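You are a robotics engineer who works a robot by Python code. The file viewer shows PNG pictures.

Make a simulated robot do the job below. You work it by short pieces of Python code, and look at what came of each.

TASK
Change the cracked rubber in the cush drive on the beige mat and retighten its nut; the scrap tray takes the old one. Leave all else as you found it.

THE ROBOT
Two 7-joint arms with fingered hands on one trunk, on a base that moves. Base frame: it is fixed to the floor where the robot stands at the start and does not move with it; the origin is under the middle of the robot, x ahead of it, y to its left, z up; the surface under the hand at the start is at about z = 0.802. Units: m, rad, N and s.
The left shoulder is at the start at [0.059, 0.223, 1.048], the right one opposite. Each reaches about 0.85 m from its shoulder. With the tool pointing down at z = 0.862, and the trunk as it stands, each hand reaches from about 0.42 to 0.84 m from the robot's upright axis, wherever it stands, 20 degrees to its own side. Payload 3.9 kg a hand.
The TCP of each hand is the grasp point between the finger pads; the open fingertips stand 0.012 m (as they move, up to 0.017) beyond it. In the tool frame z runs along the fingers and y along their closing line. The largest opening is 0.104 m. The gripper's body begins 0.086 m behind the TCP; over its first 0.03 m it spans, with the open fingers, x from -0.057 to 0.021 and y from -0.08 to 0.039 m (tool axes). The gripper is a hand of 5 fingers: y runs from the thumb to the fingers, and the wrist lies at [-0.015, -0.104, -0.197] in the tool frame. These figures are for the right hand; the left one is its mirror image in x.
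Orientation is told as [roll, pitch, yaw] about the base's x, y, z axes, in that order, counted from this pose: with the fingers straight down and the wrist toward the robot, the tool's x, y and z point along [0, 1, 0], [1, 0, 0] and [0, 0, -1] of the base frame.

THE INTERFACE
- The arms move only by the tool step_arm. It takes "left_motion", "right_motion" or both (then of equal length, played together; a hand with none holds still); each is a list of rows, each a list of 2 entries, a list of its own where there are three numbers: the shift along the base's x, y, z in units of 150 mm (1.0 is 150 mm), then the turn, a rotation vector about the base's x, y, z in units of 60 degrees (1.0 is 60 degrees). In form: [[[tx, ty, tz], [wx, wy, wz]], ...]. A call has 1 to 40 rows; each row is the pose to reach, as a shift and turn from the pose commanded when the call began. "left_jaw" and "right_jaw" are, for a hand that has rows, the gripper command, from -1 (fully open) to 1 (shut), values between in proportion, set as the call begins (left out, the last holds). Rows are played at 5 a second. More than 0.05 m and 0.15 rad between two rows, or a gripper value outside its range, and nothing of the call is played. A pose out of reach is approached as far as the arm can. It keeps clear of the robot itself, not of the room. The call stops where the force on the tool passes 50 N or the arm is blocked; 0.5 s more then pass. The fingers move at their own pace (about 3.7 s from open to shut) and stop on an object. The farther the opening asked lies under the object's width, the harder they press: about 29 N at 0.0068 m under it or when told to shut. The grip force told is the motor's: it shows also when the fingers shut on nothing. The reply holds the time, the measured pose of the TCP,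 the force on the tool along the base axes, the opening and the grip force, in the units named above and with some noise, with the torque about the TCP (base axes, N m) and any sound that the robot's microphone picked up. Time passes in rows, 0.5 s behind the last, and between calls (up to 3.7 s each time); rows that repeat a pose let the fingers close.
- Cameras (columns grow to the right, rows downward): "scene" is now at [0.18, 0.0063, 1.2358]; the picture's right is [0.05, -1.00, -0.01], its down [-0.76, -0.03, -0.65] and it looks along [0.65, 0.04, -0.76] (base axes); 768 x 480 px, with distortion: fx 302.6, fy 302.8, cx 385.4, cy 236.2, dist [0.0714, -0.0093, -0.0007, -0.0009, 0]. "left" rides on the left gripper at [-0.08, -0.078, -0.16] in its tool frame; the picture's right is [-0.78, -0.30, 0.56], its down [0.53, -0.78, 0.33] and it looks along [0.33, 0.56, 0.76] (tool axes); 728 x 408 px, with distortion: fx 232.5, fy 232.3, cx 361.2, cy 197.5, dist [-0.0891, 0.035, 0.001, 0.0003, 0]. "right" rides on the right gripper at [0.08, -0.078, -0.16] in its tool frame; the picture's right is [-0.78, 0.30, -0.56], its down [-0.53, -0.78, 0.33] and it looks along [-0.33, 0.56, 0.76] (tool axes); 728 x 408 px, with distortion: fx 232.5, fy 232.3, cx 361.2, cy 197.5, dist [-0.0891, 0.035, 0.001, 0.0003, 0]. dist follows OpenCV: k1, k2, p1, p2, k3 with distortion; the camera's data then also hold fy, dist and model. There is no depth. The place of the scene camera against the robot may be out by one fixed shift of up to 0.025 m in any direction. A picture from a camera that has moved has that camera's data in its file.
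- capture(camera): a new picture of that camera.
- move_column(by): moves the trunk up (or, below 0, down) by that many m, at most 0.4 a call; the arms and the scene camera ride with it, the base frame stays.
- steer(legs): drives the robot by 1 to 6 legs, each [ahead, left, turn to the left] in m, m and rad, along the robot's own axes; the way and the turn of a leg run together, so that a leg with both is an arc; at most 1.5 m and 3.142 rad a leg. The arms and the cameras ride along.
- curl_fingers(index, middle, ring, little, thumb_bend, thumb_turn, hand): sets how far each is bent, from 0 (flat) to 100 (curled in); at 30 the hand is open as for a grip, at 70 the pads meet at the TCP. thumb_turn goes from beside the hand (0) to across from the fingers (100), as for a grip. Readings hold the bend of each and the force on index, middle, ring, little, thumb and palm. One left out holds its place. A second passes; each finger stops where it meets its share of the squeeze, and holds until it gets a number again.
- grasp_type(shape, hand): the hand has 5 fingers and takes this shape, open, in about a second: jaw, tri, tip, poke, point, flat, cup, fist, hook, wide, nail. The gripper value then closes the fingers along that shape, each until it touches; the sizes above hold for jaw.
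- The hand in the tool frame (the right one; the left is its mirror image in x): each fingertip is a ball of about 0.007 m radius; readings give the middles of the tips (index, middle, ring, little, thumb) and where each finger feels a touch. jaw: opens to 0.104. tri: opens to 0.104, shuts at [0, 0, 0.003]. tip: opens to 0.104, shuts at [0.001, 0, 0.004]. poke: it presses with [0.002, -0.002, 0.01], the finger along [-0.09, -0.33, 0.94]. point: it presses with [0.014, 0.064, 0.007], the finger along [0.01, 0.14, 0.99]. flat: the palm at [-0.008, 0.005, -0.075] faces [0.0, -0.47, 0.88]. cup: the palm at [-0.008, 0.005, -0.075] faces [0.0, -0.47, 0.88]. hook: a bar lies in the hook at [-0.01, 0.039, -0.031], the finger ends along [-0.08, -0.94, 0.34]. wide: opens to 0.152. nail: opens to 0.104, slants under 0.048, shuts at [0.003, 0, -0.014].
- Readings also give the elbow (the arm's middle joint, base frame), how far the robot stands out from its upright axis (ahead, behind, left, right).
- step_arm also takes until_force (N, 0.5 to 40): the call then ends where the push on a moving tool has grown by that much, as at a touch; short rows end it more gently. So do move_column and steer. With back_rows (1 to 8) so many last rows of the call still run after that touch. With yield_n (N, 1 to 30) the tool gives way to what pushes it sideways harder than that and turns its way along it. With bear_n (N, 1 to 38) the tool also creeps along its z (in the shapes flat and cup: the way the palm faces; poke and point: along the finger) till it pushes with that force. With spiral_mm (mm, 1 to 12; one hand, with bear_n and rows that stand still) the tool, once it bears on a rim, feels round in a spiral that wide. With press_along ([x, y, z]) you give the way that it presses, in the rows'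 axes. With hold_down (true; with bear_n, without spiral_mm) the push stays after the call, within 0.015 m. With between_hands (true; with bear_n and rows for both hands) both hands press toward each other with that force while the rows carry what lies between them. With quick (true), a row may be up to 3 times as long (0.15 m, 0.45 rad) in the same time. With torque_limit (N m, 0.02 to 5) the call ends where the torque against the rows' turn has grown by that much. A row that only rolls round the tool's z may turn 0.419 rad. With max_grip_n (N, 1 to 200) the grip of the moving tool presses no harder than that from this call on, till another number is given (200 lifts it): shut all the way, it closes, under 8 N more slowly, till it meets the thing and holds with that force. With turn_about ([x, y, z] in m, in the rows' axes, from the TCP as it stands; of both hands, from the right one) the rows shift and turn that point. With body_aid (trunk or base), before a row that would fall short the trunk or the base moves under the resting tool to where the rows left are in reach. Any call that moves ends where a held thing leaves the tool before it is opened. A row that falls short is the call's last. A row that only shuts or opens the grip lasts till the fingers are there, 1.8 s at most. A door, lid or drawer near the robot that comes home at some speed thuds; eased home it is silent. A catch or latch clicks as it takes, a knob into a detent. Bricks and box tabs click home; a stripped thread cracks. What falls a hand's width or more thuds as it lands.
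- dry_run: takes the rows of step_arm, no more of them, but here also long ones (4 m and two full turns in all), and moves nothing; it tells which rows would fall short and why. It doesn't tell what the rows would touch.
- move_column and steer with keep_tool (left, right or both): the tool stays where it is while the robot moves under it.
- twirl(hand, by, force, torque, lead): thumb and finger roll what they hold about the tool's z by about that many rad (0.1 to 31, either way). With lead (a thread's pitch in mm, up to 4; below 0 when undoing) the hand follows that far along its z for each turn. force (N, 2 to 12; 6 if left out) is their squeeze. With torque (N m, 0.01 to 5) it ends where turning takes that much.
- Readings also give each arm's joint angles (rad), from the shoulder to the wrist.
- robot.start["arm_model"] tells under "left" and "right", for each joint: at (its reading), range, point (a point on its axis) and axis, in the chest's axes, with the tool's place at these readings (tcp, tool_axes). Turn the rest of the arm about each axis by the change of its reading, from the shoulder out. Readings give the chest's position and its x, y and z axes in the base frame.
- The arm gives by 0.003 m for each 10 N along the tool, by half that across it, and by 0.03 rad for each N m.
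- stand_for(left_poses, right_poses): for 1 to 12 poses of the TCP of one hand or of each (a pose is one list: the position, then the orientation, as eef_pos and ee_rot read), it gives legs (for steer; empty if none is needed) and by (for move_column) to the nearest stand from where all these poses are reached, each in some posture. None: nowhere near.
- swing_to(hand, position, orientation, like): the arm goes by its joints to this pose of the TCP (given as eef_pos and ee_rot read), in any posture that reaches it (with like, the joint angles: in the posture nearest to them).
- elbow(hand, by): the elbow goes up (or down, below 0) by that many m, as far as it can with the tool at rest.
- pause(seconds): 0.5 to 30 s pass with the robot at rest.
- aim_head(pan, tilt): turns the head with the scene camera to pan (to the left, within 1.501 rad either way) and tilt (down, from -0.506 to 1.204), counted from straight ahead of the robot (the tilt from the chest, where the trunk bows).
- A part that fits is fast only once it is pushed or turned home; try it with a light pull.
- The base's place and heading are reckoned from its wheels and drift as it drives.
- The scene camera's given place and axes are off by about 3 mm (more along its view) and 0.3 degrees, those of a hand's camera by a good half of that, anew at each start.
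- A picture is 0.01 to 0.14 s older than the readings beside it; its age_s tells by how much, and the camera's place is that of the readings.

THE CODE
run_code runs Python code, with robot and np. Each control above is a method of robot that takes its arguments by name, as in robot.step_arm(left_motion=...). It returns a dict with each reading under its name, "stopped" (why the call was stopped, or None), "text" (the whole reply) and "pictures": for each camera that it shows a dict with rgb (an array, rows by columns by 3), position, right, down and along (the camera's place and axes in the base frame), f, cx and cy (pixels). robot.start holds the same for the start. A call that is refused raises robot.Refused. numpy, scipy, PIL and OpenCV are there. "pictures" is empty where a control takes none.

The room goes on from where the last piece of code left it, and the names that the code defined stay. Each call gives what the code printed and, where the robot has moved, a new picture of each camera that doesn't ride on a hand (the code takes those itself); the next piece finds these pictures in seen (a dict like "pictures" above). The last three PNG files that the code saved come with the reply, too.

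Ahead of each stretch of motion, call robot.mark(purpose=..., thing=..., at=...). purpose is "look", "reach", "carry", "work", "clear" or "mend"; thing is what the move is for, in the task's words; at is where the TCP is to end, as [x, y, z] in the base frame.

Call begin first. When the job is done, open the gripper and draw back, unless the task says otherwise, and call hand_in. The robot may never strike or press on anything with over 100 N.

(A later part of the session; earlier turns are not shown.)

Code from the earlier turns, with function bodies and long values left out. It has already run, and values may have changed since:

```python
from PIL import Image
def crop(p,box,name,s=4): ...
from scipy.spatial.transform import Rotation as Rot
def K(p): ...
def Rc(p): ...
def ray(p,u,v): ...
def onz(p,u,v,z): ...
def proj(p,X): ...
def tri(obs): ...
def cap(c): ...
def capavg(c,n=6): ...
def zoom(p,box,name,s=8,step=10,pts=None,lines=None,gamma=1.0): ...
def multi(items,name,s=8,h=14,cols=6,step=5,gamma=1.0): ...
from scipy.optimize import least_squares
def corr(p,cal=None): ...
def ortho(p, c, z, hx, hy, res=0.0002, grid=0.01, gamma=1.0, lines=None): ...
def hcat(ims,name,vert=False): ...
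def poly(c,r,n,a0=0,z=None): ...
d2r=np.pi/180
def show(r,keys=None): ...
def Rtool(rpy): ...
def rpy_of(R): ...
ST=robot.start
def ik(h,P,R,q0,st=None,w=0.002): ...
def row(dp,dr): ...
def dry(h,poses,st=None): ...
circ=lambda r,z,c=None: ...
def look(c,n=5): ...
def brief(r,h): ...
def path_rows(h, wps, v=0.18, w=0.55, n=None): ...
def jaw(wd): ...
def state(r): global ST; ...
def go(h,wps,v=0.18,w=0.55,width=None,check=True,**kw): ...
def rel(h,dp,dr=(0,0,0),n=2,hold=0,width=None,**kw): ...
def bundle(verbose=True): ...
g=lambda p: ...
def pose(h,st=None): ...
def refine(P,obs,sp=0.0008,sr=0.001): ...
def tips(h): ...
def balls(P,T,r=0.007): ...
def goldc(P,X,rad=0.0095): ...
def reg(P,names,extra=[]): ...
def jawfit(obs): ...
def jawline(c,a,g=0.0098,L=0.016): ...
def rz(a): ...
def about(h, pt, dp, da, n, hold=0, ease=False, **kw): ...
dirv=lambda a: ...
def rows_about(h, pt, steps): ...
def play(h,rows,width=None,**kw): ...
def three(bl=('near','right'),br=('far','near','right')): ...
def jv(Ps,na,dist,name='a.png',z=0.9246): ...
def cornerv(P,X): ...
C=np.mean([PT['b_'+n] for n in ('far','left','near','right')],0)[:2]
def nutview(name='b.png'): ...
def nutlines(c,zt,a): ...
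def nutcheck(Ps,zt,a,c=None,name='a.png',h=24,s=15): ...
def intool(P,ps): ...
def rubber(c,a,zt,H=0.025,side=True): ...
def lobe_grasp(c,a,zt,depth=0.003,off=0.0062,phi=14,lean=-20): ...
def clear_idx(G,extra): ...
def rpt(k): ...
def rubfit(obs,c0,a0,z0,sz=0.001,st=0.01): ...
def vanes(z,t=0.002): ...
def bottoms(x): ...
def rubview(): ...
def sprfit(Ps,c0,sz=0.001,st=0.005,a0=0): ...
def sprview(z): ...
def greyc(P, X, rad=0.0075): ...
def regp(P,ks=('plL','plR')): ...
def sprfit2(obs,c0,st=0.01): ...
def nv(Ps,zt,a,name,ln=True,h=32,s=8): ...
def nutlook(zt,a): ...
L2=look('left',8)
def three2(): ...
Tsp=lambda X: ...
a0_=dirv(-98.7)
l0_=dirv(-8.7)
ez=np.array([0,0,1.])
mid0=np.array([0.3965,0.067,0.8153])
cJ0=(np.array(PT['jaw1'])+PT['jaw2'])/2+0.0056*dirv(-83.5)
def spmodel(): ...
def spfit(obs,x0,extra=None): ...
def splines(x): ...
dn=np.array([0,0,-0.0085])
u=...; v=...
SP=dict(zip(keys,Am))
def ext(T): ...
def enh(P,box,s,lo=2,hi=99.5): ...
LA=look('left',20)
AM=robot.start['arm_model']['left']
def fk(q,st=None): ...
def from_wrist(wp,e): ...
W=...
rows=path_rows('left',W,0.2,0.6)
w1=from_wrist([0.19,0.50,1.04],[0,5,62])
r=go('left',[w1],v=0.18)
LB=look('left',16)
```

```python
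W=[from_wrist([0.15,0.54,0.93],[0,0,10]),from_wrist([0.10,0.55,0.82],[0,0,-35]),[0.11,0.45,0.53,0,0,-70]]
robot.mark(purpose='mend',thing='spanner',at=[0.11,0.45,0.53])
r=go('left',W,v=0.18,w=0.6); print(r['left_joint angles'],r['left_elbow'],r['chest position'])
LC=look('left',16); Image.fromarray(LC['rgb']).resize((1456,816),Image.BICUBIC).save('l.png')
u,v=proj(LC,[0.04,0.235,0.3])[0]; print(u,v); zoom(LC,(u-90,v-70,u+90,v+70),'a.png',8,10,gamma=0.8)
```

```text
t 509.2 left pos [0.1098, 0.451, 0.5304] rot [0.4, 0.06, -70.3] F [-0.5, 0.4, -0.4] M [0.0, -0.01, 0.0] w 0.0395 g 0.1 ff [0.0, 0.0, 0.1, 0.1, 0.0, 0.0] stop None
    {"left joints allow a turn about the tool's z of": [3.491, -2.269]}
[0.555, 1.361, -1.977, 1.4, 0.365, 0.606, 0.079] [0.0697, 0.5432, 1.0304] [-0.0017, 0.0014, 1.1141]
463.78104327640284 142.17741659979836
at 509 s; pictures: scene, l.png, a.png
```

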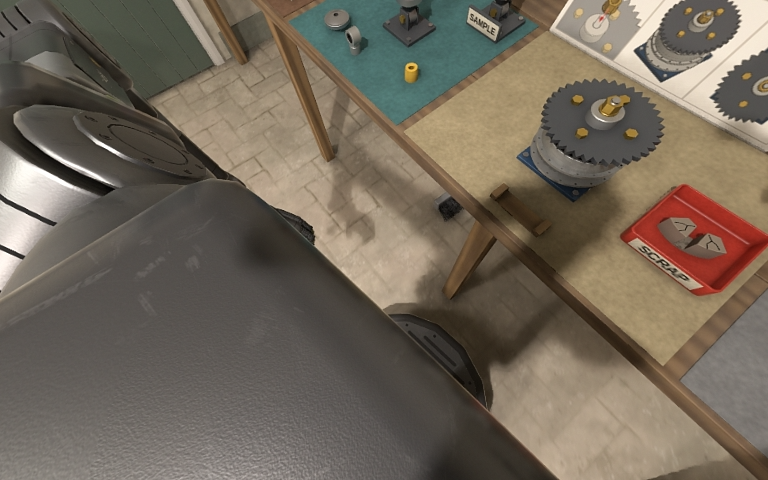

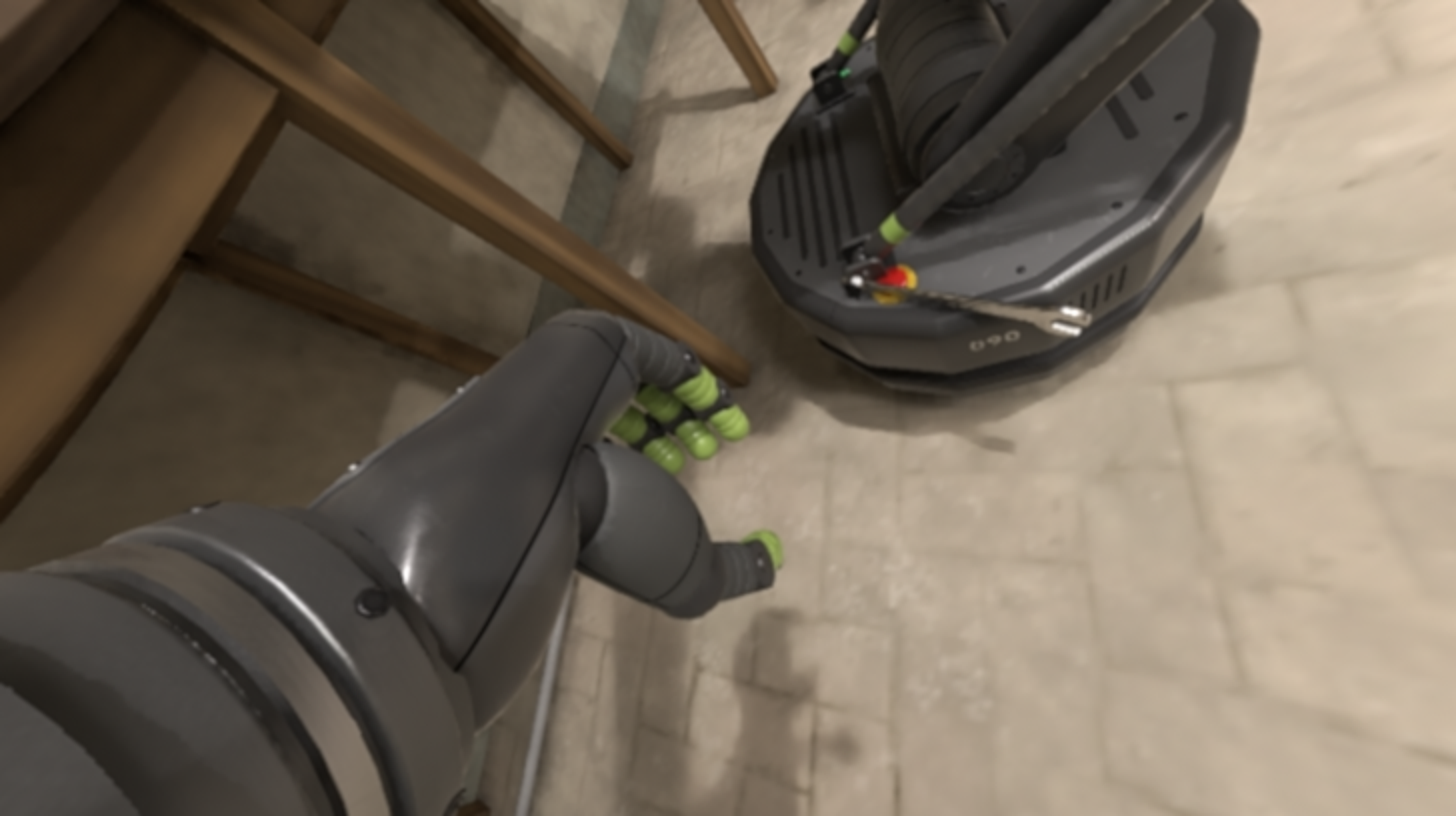

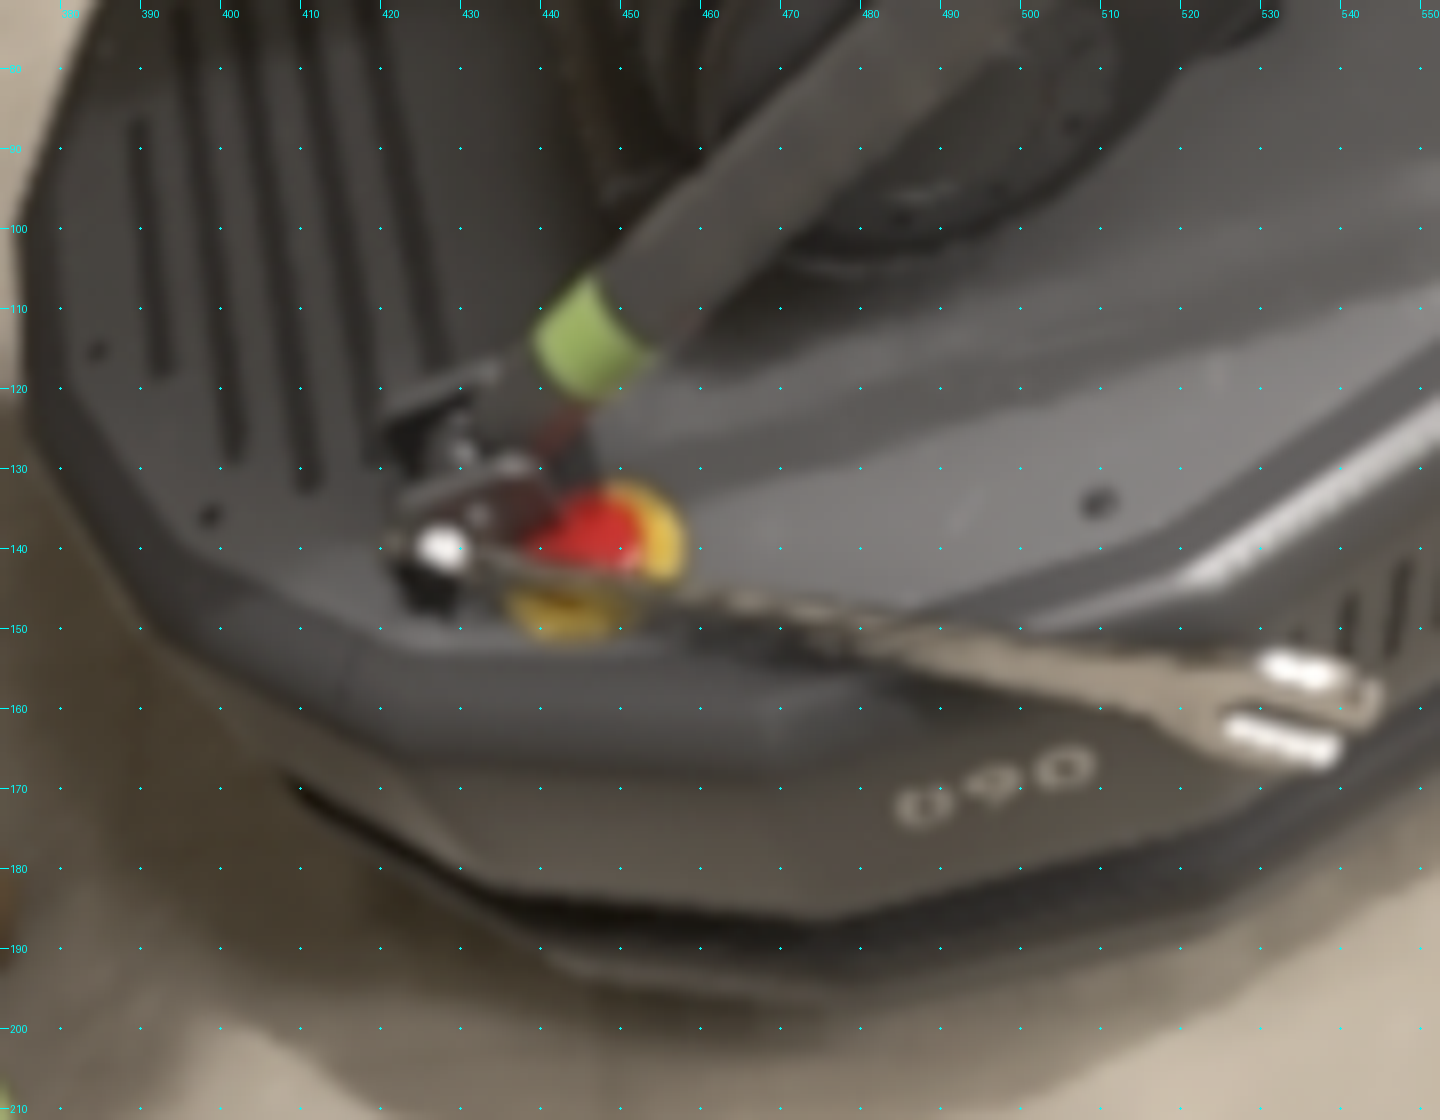

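```python
print('jaw',tri([(LC,532,159.5),(LA,409,352)])); print('ring',tri([(LC,426,140),(LA,472,351)]))
print('stop button',tri([(LC,446,139),(LA,461,356)])); print('screw',tri([(LC,509.7,134.3),(LA,417,390.5)]),tri([(LC,509.7,134.3),(LA,428,365)]), tri([(LC,398.7,136),(LA,506,354)]))
LC=look('left',30)
zoom(LC,(410,120,555,180),'a.png',13,5,gamma=0.65)
```

```text
jaw (array([-0.05543159,  0.28857796,  0.26796051]), [array([ 0.6, -0.9]), array([ 0.1, -0.6])])
ring (array([0.11622788, 0.18238947, 0.27269707]), [array([-0.5,  1.2]), array([0., 1.])])
stop button (array([0.07602935, 0.18827138, 0.26160589]), [array([-0.2,  0.5]), array([-0. ,  0.4])])
screw (array([-0.05343499,  0.2255049 ,  0.31732431]), [array([  9. , -21.9]), array([  1.1, -14.3])]) (array([-0.03663683,  0.22175611,  0.25433375]), [array([-0.5,  0.7]), array([-0.1,  0.5])]) (array([0.1848731 , 0.12462375, 0.2529082 ]), [array([-0.1,  0.3]), array([0. , 0.3])])
at 509 s; pictures: a.png
```

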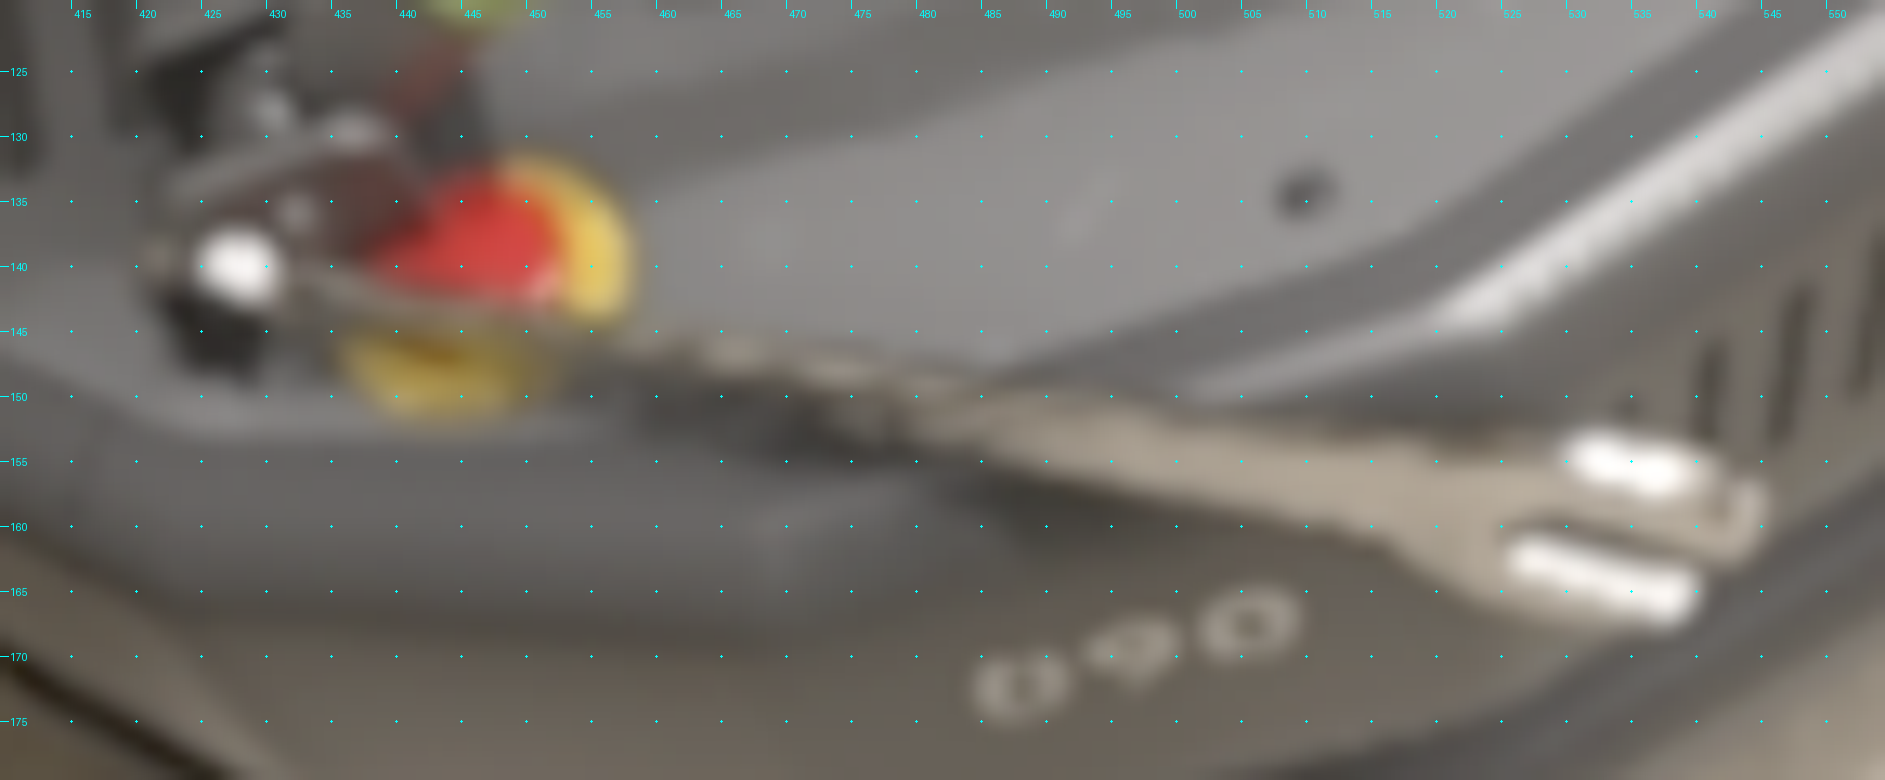

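```python
Pj=np.array([-0.0554,0.2886,0.268]); Pr=np.array([0.1162,0.1824,0.2727]); axb=(Pj-Pr)/np.linalg.norm(Pj-Pr)
outb=np.cross(axb,ez); outb/=np.linalg.norm(outb); upb=np.cross(outb,axb); print(axb,outb,upb)
def sp_on_base(lean,flip):
    wdir=np.cos(lean*d2r)*upb+np.sin(lean*d2r)*outb   # width direction, upward
    l_=wdir*(1 if flip else -1); n_=np.cross(axb,l_)
    Rm=np.array([axb,l_,n_]).T@np.array([a0_,l0_,ez]); Q=Rot.from_matrix(Rm)
    return np.r_[Pj-Q.apply(cJ0+dn/2-mid0),Q.as_rotvec()]
ims=[zoom(LC,(415,125,555,180),'/tmp/1.jpg',7,10,gamma=0.65,lines=splines(sp_on_base(le,fl))) for le in (0,10,20) for fl in (0,1)]
Wd,Hd=ims[0].size; big=Image.new('RGB',(Wd*2,Hd*3))
for i,im in enumerate(ims): big.paste(im,((i%2)*Wd,(i//2)*Hd))
big.save('a.png')
for s_ in (0.09,0.06,0.03):
  for yw,pt_ in ((-122,-10),(-122,0),(-122,15),(58,10),(58,25)):
    g_=Pj-s_*axb+0.003*upb
    print(s_,yw,pt_,robot.stand_for(left_poses=[[*g_,0,pt_*d2r,yw*d2r]])['text'].replace('\n',' '),'|',dry('left',[[*(g_+[0,0,0.08]),0,pt_,yw],[*g_,0,pt_,yw]])['text'].split('\n')[0][28:260])
```

```text
[-0.85009798  0.52610959 -0.02328357] [ 0.52625226  0.8503285  -0.        ] [-0.01979868  0.01225303  0.9997289 ]
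0.09 -122 -10 legs: [] by: -0.2 | row 2 (row 2: joint 4 at its end (1 is at the shoulder); short by 0.049 m and 0.0 rad; the last pose is in reach with the trunk moved by -0.1 m; with body_aid the robot looks for a place from which the rows are in reach)
0.09 -122 0 legs: [] by: -0.2 | row 2 (row 2: the arm is stretched; short by 0.021 m and 0.0 rad; the last pose is in reach with the trunk moved by -0.1 m; with body_aid the robot looks for a place from which the rows are in reach)
0.09 -122 15 legs: [] by: -0.2 | 
0.09 58 10 legs: [] by: -0.2 | 
0.09 58 25 legs: [[-0.075, 0.0, 0.0]] by: -0.1 | 
0.06 -122 -10 legs: [] by: -0.2 | row 2 (row 2: the arm is stretched; short by 0.05 m and 0.0 rad; the last pose is in reach with the trunk moved by -0.1 m; with body_aid the robot looks for a place from which the rows are in reach)
0.06 -122 0 legs: [] by: -0.2 | row 2 (row 2: the arm is stretched; short by 0.023 m and 0.0 rad; the last pose is in reach with the trunk moved by -0.1 m; with body_aid the robot looks for a place from which the rows are in reach)
0.06 -122 15 legs: [] by: -0.2 | 
0.06 58 10 legs: [] by: -0.2 | 
0.06 58 25 legs: [] by: -0.2 | 
0.03 -122 -10 legs: [] by: -0.2 | row 2 (row 2: the arm is stretched; short by 0.053 m and 0.0 rad; the last pose is in reach with the trunk moved by -0.1 m; with body_aid the robot looks for a place from which the rows are in reach)
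0.03 -122 0 legs: [] by: -0.2 | row 2 (row 2: the arm is stretched; short by 0.026 m and 0.0 rad; the last pose is in reach with the trunk moved by -0.1 m; with body_aid the robot looks for a place from which the rows are in reach)
0.03 -122 15 legs: [] by: -0.2 | 
0.03 58 10 legs: [] by: -0.2 | row 2 (row 2: the arm is stretched; short by 0.006 m and 0.0 rad; the last pose is in reach with the trunk moved by -0.1 m; with body_aid the robot looks for a place from which the rows are in reach)
0.03 58 25 legs: [] by: -0.2 |
at 509 s; pictures: scene, a.png
```

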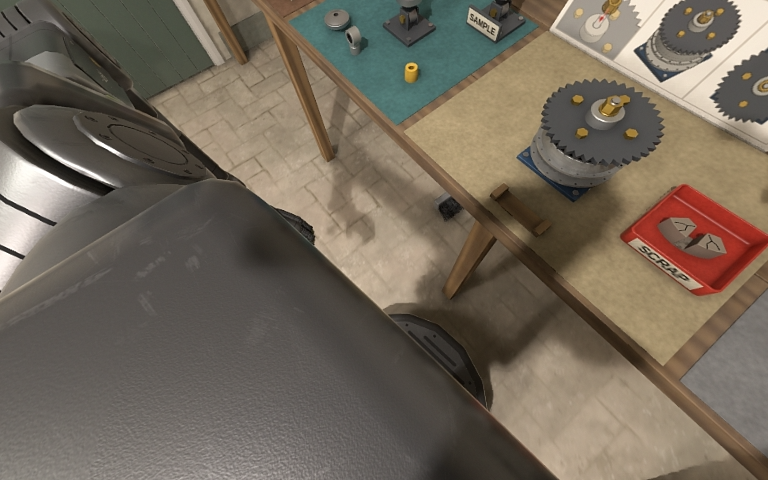

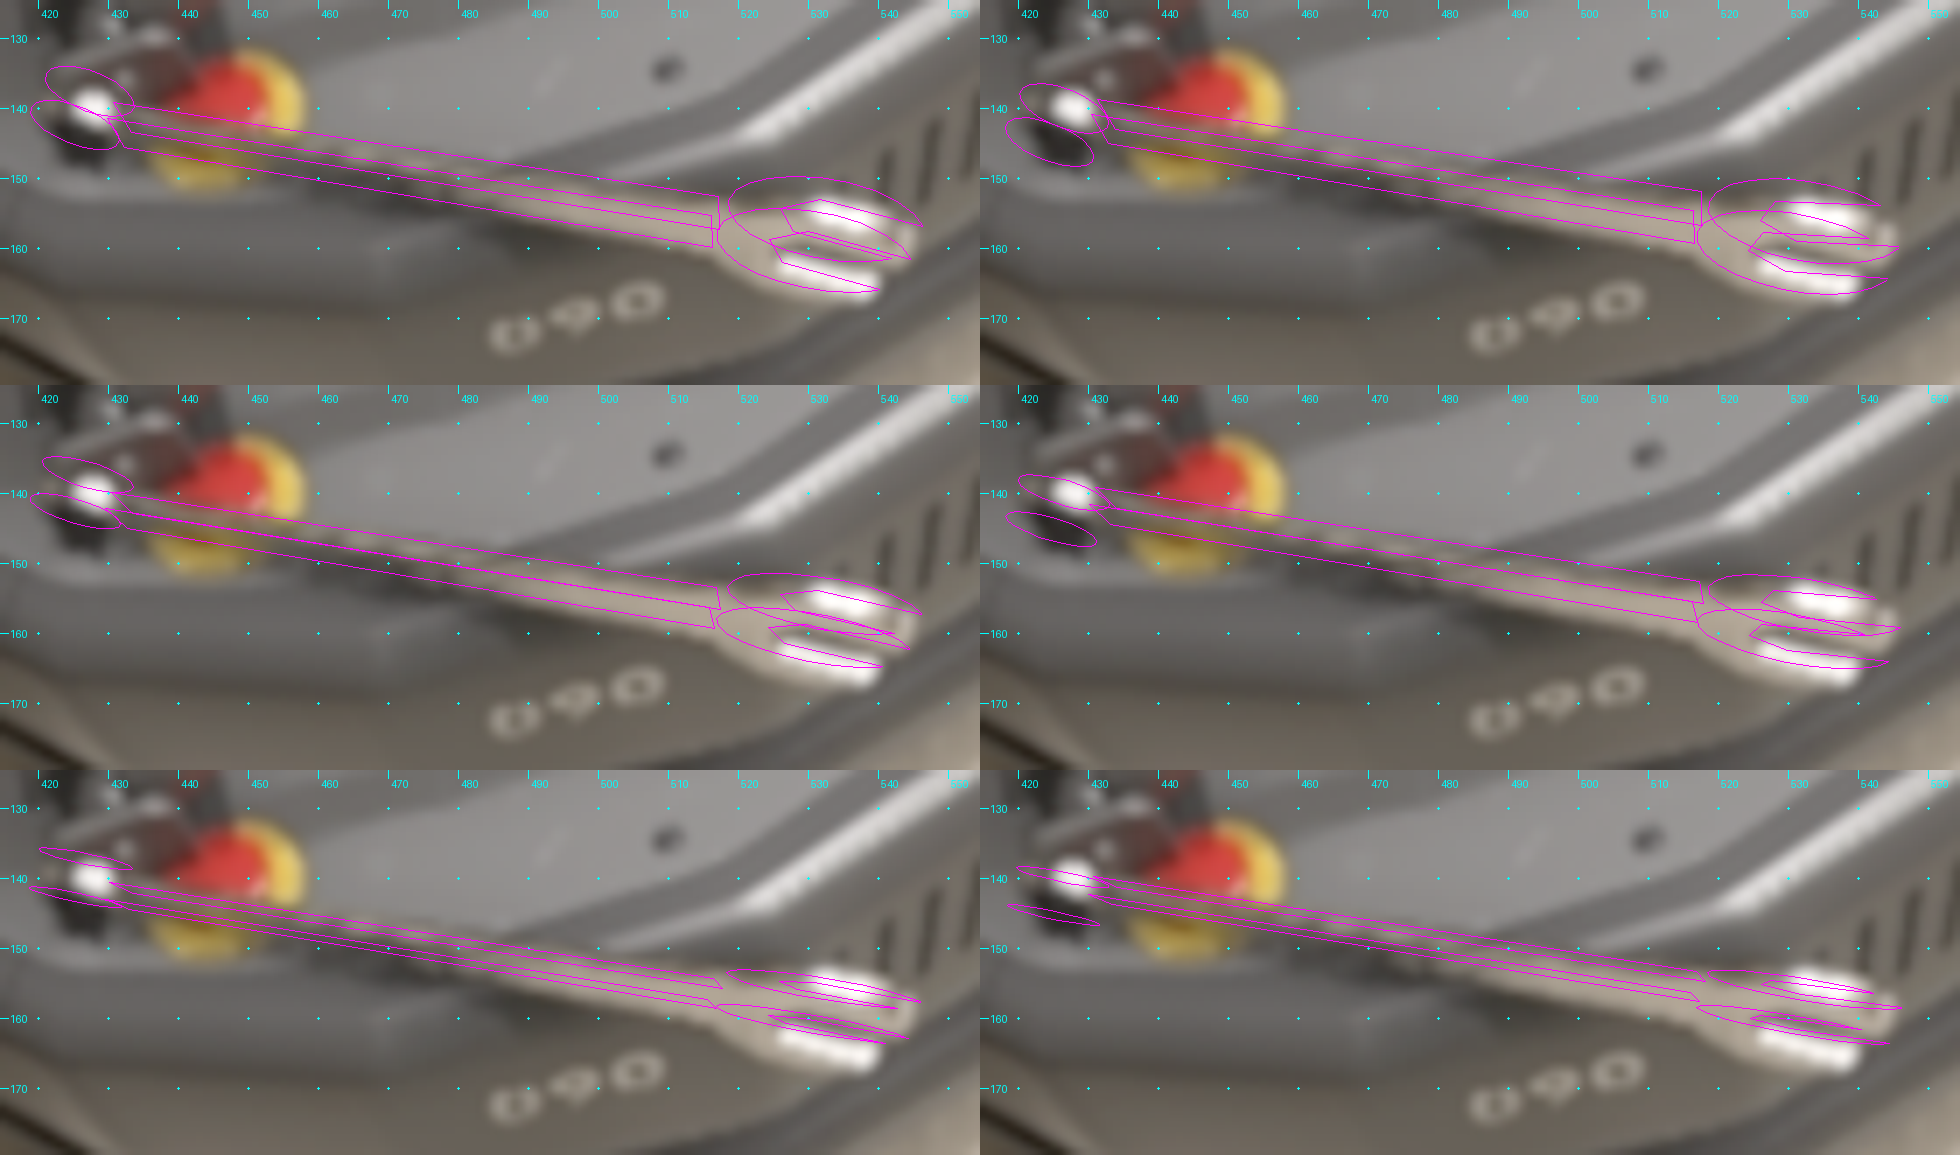

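```python
gb,e_=tri([(LC,446,114),(LA,460,375)]); print('green band',gb.round(3),e_)
def ony(P,u,v,y):
    a_=onz(P,u,v,0.2); d_=a_-P['position']; return P['position']+d_*(y-P['position'][1])/d_[1]
print('strut',[ony(LC,u,v,gb[1]).round(3) for u,v in ((446,114),(490,73),(560,12))],[ony(LA,u,v,gb[1]).round(3) for u,v in ((460,375),(432,405))])
print('bracket',tri([(LC,436.5,130),(LA,465.5,361)])[0].round(3))
s0=gb; s1=ony(LC,490,73,gb[1]); sd=(s1-s0)/np.linalg.norm(s1-s0)
HP=np.array([[0.043,0.02,-0.012],[0.043,0.03,-0.035],[0.043,0.034,-0.06],[0.047,0.03,-0.085],[0.047,0.015,-0.115],[0.027,0.036,-0.05],[0.027,0.034,-0.08]])
for s_ in (0.09,0.10):
  for pt_ in (-20,-10,0,12):
    g_=Pj-s_*axb+0.003*upb; X=g_+HP@Rtool(np.array([0,pt_,-122])*d2r).T
    print(s_,pt_,'clearance',(np.linalg.norm(np.cross(X-s0,sd),axis=1).min()-0.017-0.010).round(3))
def palmup(phi,tilt=0):
    z_=dirv(phi); y_=-ez; Rm=np.array([np.cross(y_,z_),y_,z_]).T
    return Rm@Rot.from_euler('x',tilt,degrees=True).as_matrix()
lo_,hi_=np.array(AM['range']).T
def ik(pos,Rm,q0,st,wq=0.002):
    def f(q):
        P_,R_=fk(q,st); return np.r_[P_[-1]-pos,0.2*Rot.from_matrix(R_@Rm.T).as_rotvec(),wq*(q-q0)]
    s=least_squares(f,np.clip(q0,lo_+1e-3,hi_-1e-3),bounds=(lo_,hi_)); return s.x,np.linalg.norm(s.fun[:6])
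rng=np.random.default_rng(0)
for phi in (12,-18,-48,-78,-108):
    pos=np.r_[C,0.921]-0.10*dirv(phi+90); sol=[]
    for q5 in (-2.4,-1.2,0,1.2,2.4):
      for q7 in (-2.5,0,2.5):
        q_,er=ik(pos,palmup(phi),np.array([1.6,0.7,-1.6,2.0,q5,-0.7 if q7*q5>=0 else 0.7,q7]),r)
        if er<0.002 and not any(np.abs(q_[4:]-o[4:]).max()<1.2 for o in sol): sol.append(q_)
    print(phi,[o.round(1).tolist() for o in sol])
```

```text
green band [0.057 0.165 0.311] [array([ 0.2, -0.4]), array([ 0. , -0.3])]
strut [array([0.058, 0.165, 0.31 ]), array([-0.03 ,  0.165,  0.364]), array([-0.118,  0.165,  0.41 ])] [array([0.057, 0.165, 0.313]), array([-0.034,  0.165,  0.379])]
bracket [0.087 0.177 0.287]
0.09 -20 clearance 0.012
0.09 -10 clearance 0.007
0.09 0 clearance -0.001
0.09 12 clearance -0.013
0.1 -20 clearance 0.008
0.1 -10 clearance 0.001
0.1 0 clearance -0.004
0.1 12 clearance -0.017
12 [[1.1, -0.0, -1.3, 1.6, 0.0, -1.8, -1.7], [1.8, -0.1, -2.0, 1.6, -2.3, 1.5, 2.1], [0.9, -0.1, -1.0, 1.6, 2.9, 1.8, 1.1]]
-18 [[1.3, 0.3, -1.5, 2.1, -2.8, 1.5, 1.4], [1.0, 0.3, -1.2, 2.1, 0.2, -1.6, -2.1], [0.4, -0.2, -0.6, 2.1, 2.9, 1.5, 0.2]]
-48 [[1.4, 0.8, -1.6, 2.3, -2.6, 0.9, 1.0], [1.6, 0.7, -1.8, 2.3, 0.5, -0.8, -2.0], [0.4, 0.1, -0.4, 2.3, 0.5, -1.6, 3.0]]
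-78 [[2.2, 0.7, -2.6, 2.1, -2.7, -0.2, 1.1], [1.2, 1.0, -1.4, 2.1, -1.5, 0.7, -0.5], [2.2, 0.7, -2.5, 2.1, 0.3, 0.2, -1.9], [1.2, 1.0, -1.4, 2.1, 1.7, -0.7, 2.7]]
-108 [[1.8, 0.9, -2.0, 1.6, -0.5, 1.0, -1.6], [1.1, 0.8, -1.0, 1.6, 2.1, -1.4, 1.9]]
at 509 s; pictures: none, as the robot has not moved
```

```python
G=Pj-0.092*axb+0.003*upb; eg=[0,-18,-121.8]; Rg=Rtool(np.array(eg)*d2r)
pre=G-0.12*Rg[:,2]; print(pre)
robot.mark(purpose='mend',thing='spanner',at=pre.tolist())
r=go('left',[[0.08,0.37,0.46,0,-9,-100],[*pre,*eg]],v=0.14,w=0.5,width=0.024); print(r['left_joint angles'],r['left_elbow'],r['chest position'])
LD=look('left',20); Image.fromarray(LD['rgb']).resize((1456,816),Image.BICUBIC).save('l.png')
u,v=proj(LD,Pj-0.06*axb)[0]; print(u,v); zoom(LD,(u-100,v-70,u+100,v+70),'a.png',8,10,gamma=0.7,lines=splines(sp_on_base(0,0)))
```

```text
[0.04229021 0.27175043 0.38726806]
t 512.6 left pos [0.044, 0.272, 0.3851] rot [-0.4, -17.7, -121.3] F [-0.1, -0.1, 0.8] M [-0.02, 0.02, -0.03] w 0.0249 g 0.0 ff [0.1, 0.0, 0.0, 0.0, 0.1, 0.1] stop None
    {"left joints allow a turn about the tool's z of": [2.793, -6.283]}
[0.475, 0.585, -2.18, 0.71, -0.066, 0.93, 0.024] [0.1311, 0.3895, 0.8438] [-0.0031, 0.0006, 1.115]
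445.36818619119913 247.30679997026255
at 513 s; pictures: scene, l.png, a.png
```

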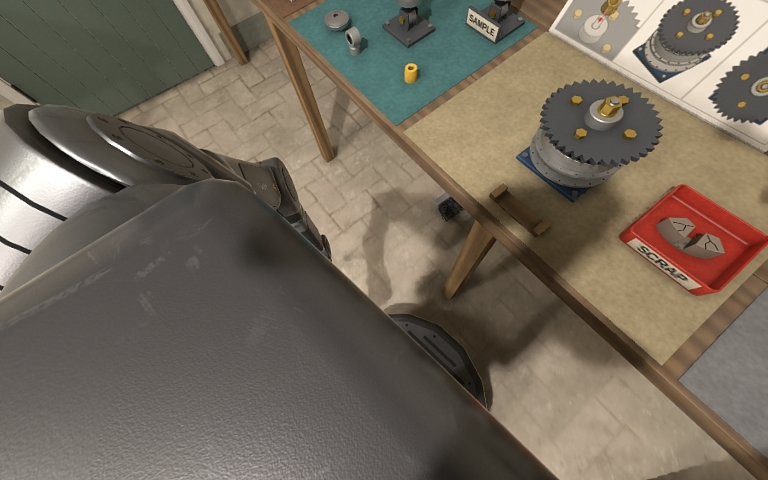

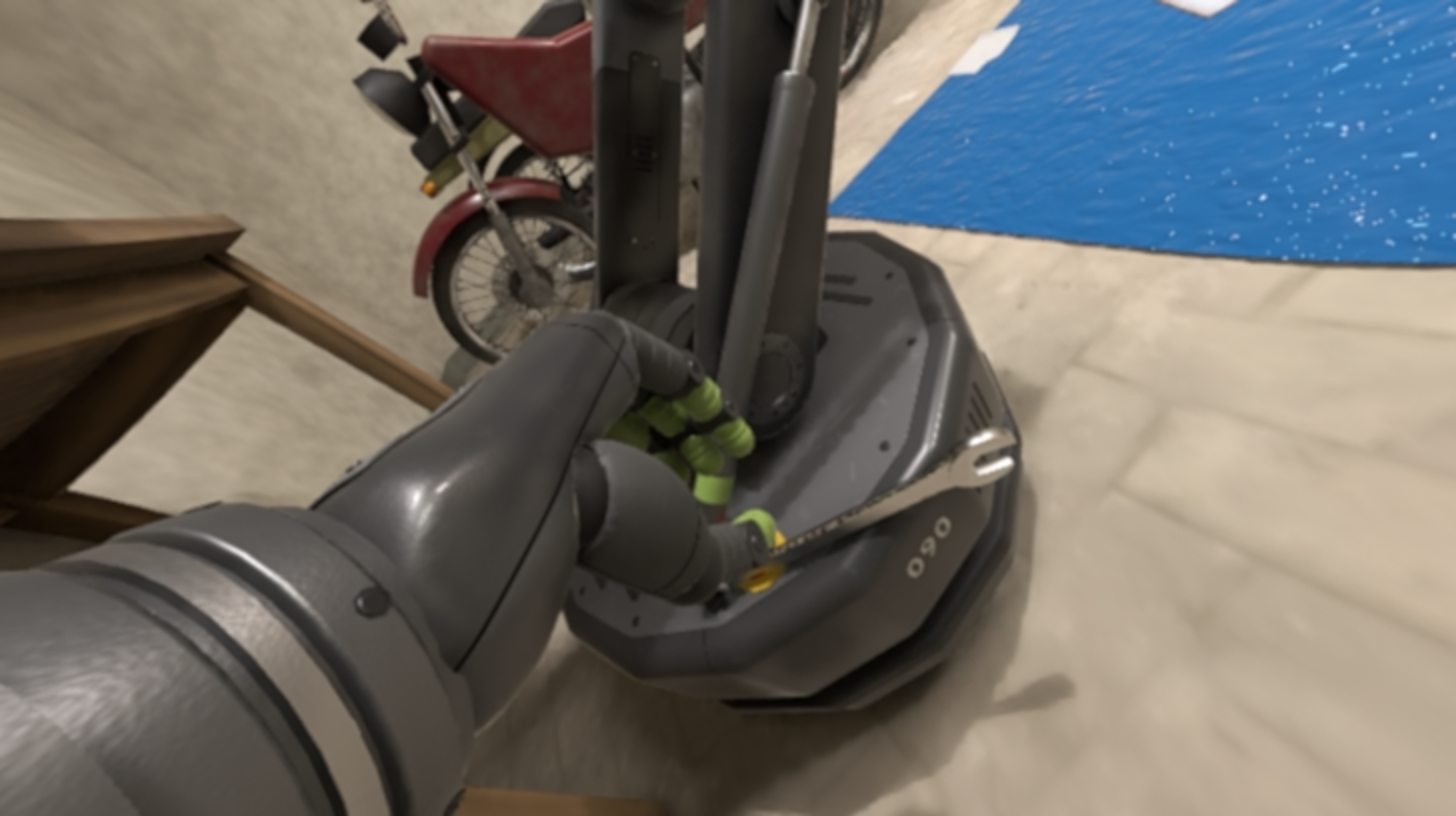

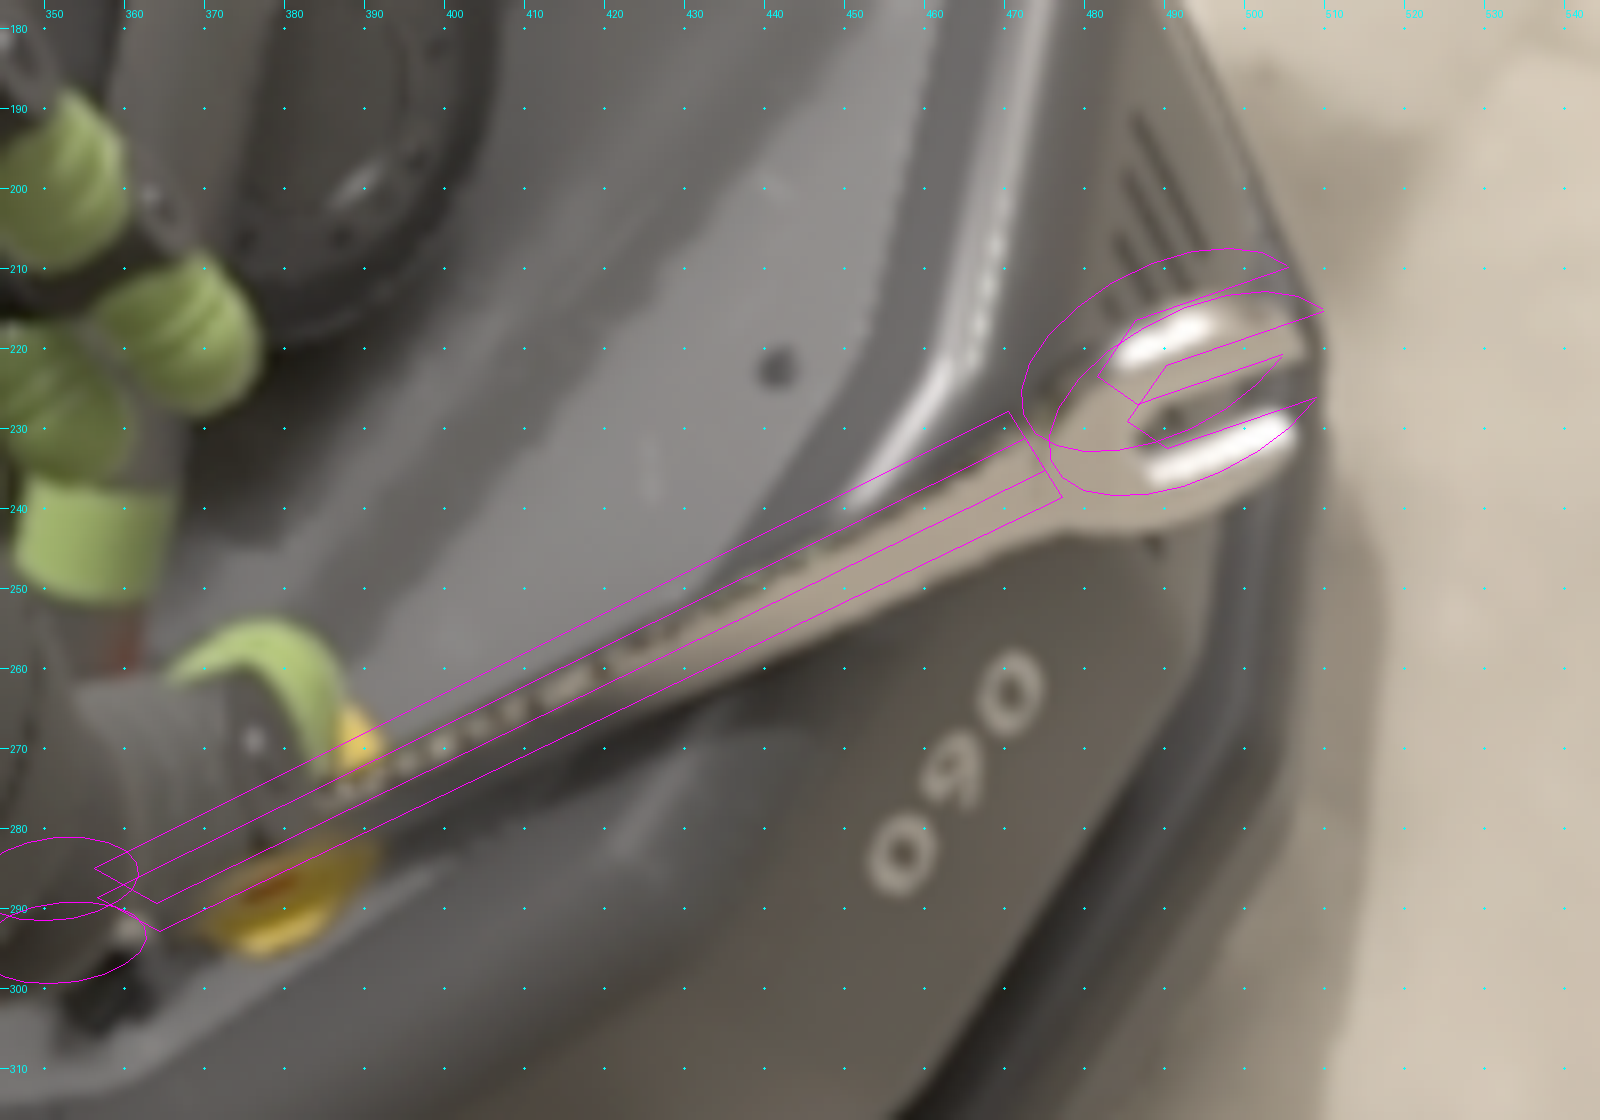

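```python
print('screw',tri([(LD,441.5,222.5),(LC,509.7,134.3),(LA,428,365)]))
print('screw CD',tri([(LD,441.5,222.5),(LC,509.7,134.3)]),'AD',tri([(LD,441.5,222.5),(LA,428,365)]))
print('screw2',tri([(LD,317.8,310.8),(LC,398.7,136),(LA,506,354)]))
print('screw3',tri([(LD,455.3,170.8),(LC,558.2,102.2),(LA,417,390.5)]))
print('jaw',tri([(LD,490.5,227.5),(LC,532.5,160),(LA,409,352)]))
print('ring',tri([(LC,425.5,142.5),(LA,473,351.5),(LD,354,296)]))
print(LD['position'],LC['position'],LA['position'])
hcat([zoom(LD,(465,200,520,255),'/tmp/1.jpg',13,5,gamma=0.8),zoom(LD,(335,270,400,320),'/tmp/1.jpg',13,5,gamma=0.6)],'a.png')
```

```text
screw (array([-0.0357443 ,  0.22185867,  0.25510454]), [array([ 0.7, -0.7]), array([-1. ,  0.7]), array([0. , 0.4])])
screw CD (array([-0.03912756,  0.21072122,  0.23969659]), [array([0.4, 0. ]), array([-0.2, -0.2])]) AD (array([-0.03384596,  0.22315938,  0.25725351]), [array([-0.,  0.]), array([-0.,  0.])])
screw2 (array([0.18525746, 0.12478478, 0.25181794]), [array([-0.3, -0.9]), array([-0.1,  0.7]), array([0.1, 0. ])])
screw3 (array([-0.1240288 ,  0.18425429,  0.24991888]), [array([ 0.9, -1.1]), array([-0.7,  0.1]), array([ 0.3, -0.1])])
jaw (array([-0.05403747,  0.2882477 ,  0.26623831]), [array([ 2.3, -2.9]), array([-1. , -0.9]), array([ 0.6, -0.9])])
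ring (array([0.11842423, 0.18120087, 0.26586776]), [array([0. , 0.2]), array([ 0.1, -0.4]), array([-0.3, -1.1])])
[0.0413128  0.41461097 0.51629544] [0.00974102 0.49550384 0.68956521] [0.38222085 0.35443007 1.08965893]
at 513 s; pictures: a.png
```

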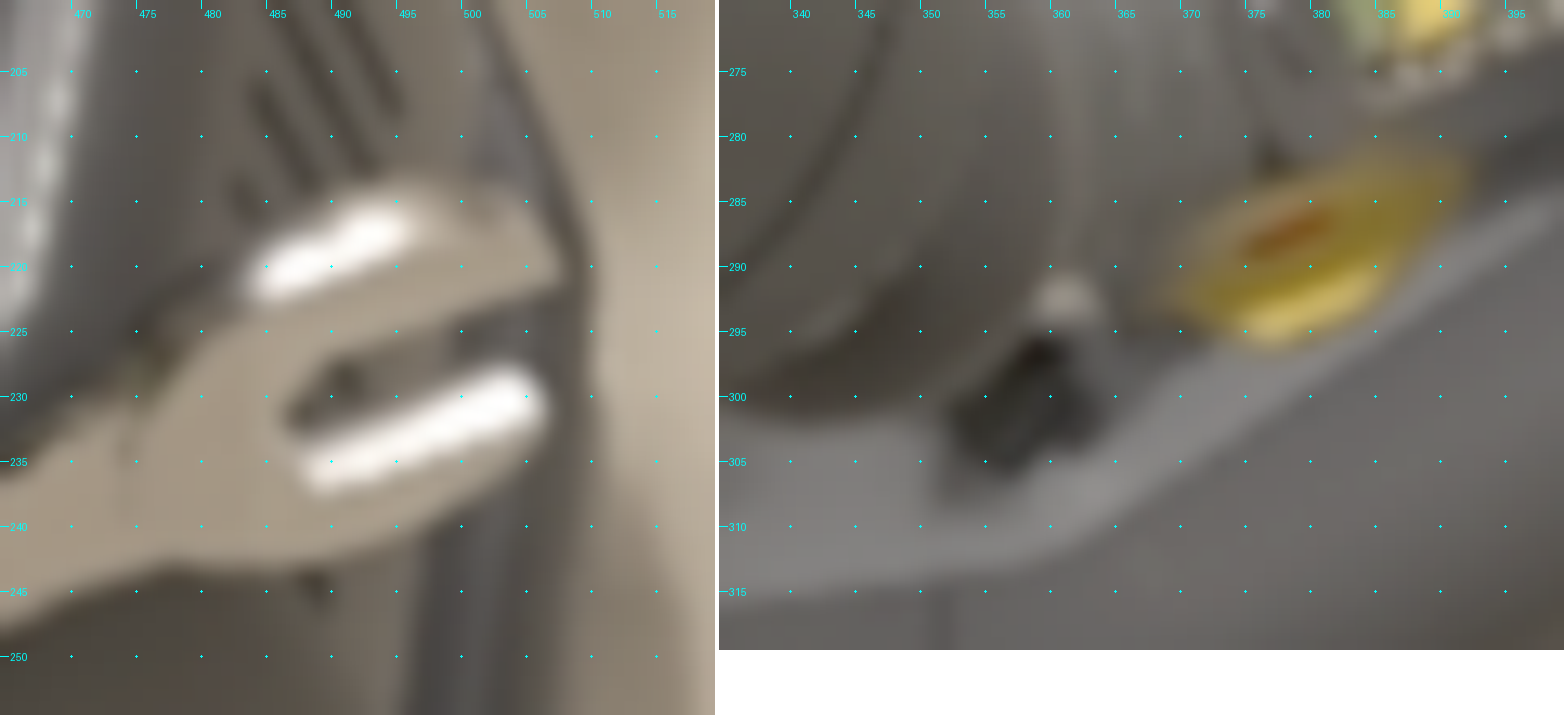

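```python
dn7=np.array([0,0,-0.0072]); ringc=SP['ring']-[0,0,0.006]; cJm=cJ0+[0,0,-0.0042]
def tweak(P,d):
    Q=dict(P); Rw=Rot.from_rotvec(d[3:]); Q['position']=np.array(P['position'])+d[:3]
    for k in ('right','down','along'): Q[k]=Rw.apply(P[k])
    return Q
def bundle(cams,marks,sobs,x0,M0):
    n=len(cams); m=len(marks)
    def un(z): return z[:6],z[6:6+3*m].reshape(m,3),[tweak(P,z[6+3*m+6*i:12+3*m+6*i]) for i,P in enumerate(cams)]
    def f(z):
        x,Mk,Cs=un(z); Q=Rot.from_rotvec(x[3:]); e=[]
        for Mi,o in zip(Mk,marks): e+=[(proj(Cs[c],Mi)[0]-[u,v])/0.4 for c,u,v in o]
        e+=[(proj(Cs[c],Q.apply(X-mid0)+x[:3])[0]-[u,v])/sg for X,c,u,v,sg in sobs]
        e.append((z[6+3*m:].reshape(n,6)/[.0012,.0012,.0012,.003,.003,.003]).ravel()); e.append((Mk[:3,2]-Mk[:3,2].mean())/0.0005)
        return np.concatenate(e)
    s=least_squares(f,np.r_[x0,np.ravel(M0),np.zeros(6*n)],x_scale=0.002); x,Mk,Cs=un(s.x); cov=np.linalg.inv(s.jac.T@s.jac)
    Q=Rot.from_rotvec(x[3:]); print('mid',x[:3].round(4),'+-',np.sqrt(np.diag(cov))[:3].round(4),'axis',Q.apply(a0_).round(3),'normal',Q.apply(ez).round(3),'cost',s.cost.round(1)); print(Mk.round(4)); print(s.x[6+3*m:].reshape(n,6).round(4))
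    print('ring',(Q.apply(ringc-mid0)+x[:3]).round(4),'jaw',(Q.apply(cJm-mid0)+x[:3]).round(4)); return x,Mk,Cs
marks=[[(2,441.5,222.5),(1,509.7,134.3),(0,428,365)],[(2,317.8,310.8),(1,398.7,136),(0,506,354)],[(2,455.3,170.8),(1,558.2,102.2),(0,417,390.5)],[(2,457,283.2),(1,488,172.2)],[(2,470.7,263),(1,505.7,167.6)]]
sobs=[(SP['jaw2']+dn7,2,489.3,226.6,.7),(SP['jaw4']+dn7,2,508,221,.7),(SP['jaw1']+dn7,2,489,237.3,.7),(SP['jaw3']+dn7,2,506.3,231.3,.7),(SP['jaw2']+dn7,1,527.8,158.7,.7),(SP['jaw4']+dn7,1,543.5,162.7,.7),(SP['jaw1']+dn7,1,525.8,163.6,.7),(SP['jaw3']+dn7,1,539,167.5,.7),(cJm,0,409,352,1),(ringc,0,473,351.5,1),(ringc,1,425.5,142.5,1),(ringc,2,354,296,2)]
xb,Mk,Cs=bundle([LA,LC,LD],marks,sobs,sp_on_base(0,0),[[-0.036,0.222,0.253],[0.185,0.125,0.252],[-0.124,0.184,0.25],[0,0.27,0.2],[-0.03,0.27,0.2]])
hcat([zoom(Cs[2],(340,195,520,320),'/tmp/1.jpg',6,10,gamma=0.7,lines=splines(xb)),zoom(Cs[1],(415,115,555,190),'/tmp/1.jpg',6,10,gamma=0.7,lines=splines(xb))],'a.png')
```

```text
mid [0.0318 0.2369 0.2633] +- [0.0014 0.0016 0.0027] axis [-0.856  0.516 -0.027] normal [-0.516 -0.857 -0.021] cost 11.0
[[-0.037   0.2184  0.2501]
 [ 0.1862  0.1231  0.2498]
 [-0.1237  0.1839  0.2497]
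 [ 0.0173  0.259   0.2004]
 [-0.0163  0.2589  0.2   ]]
[[ 0.0002 -0.0003 -0.0001 -0.0013 -0.0012  0.0006]
 [ 0.0004 -0.0003 -0.0006  0.0003  0.      0.0022]
 [-0.0006  0.0006  0.0007 -0.0004 -0.     -0.0022]]
ring [0.1185 0.1811 0.2658] jaw [-0.0533  0.2869  0.2599]
at 513 s; pictures: a.png
```

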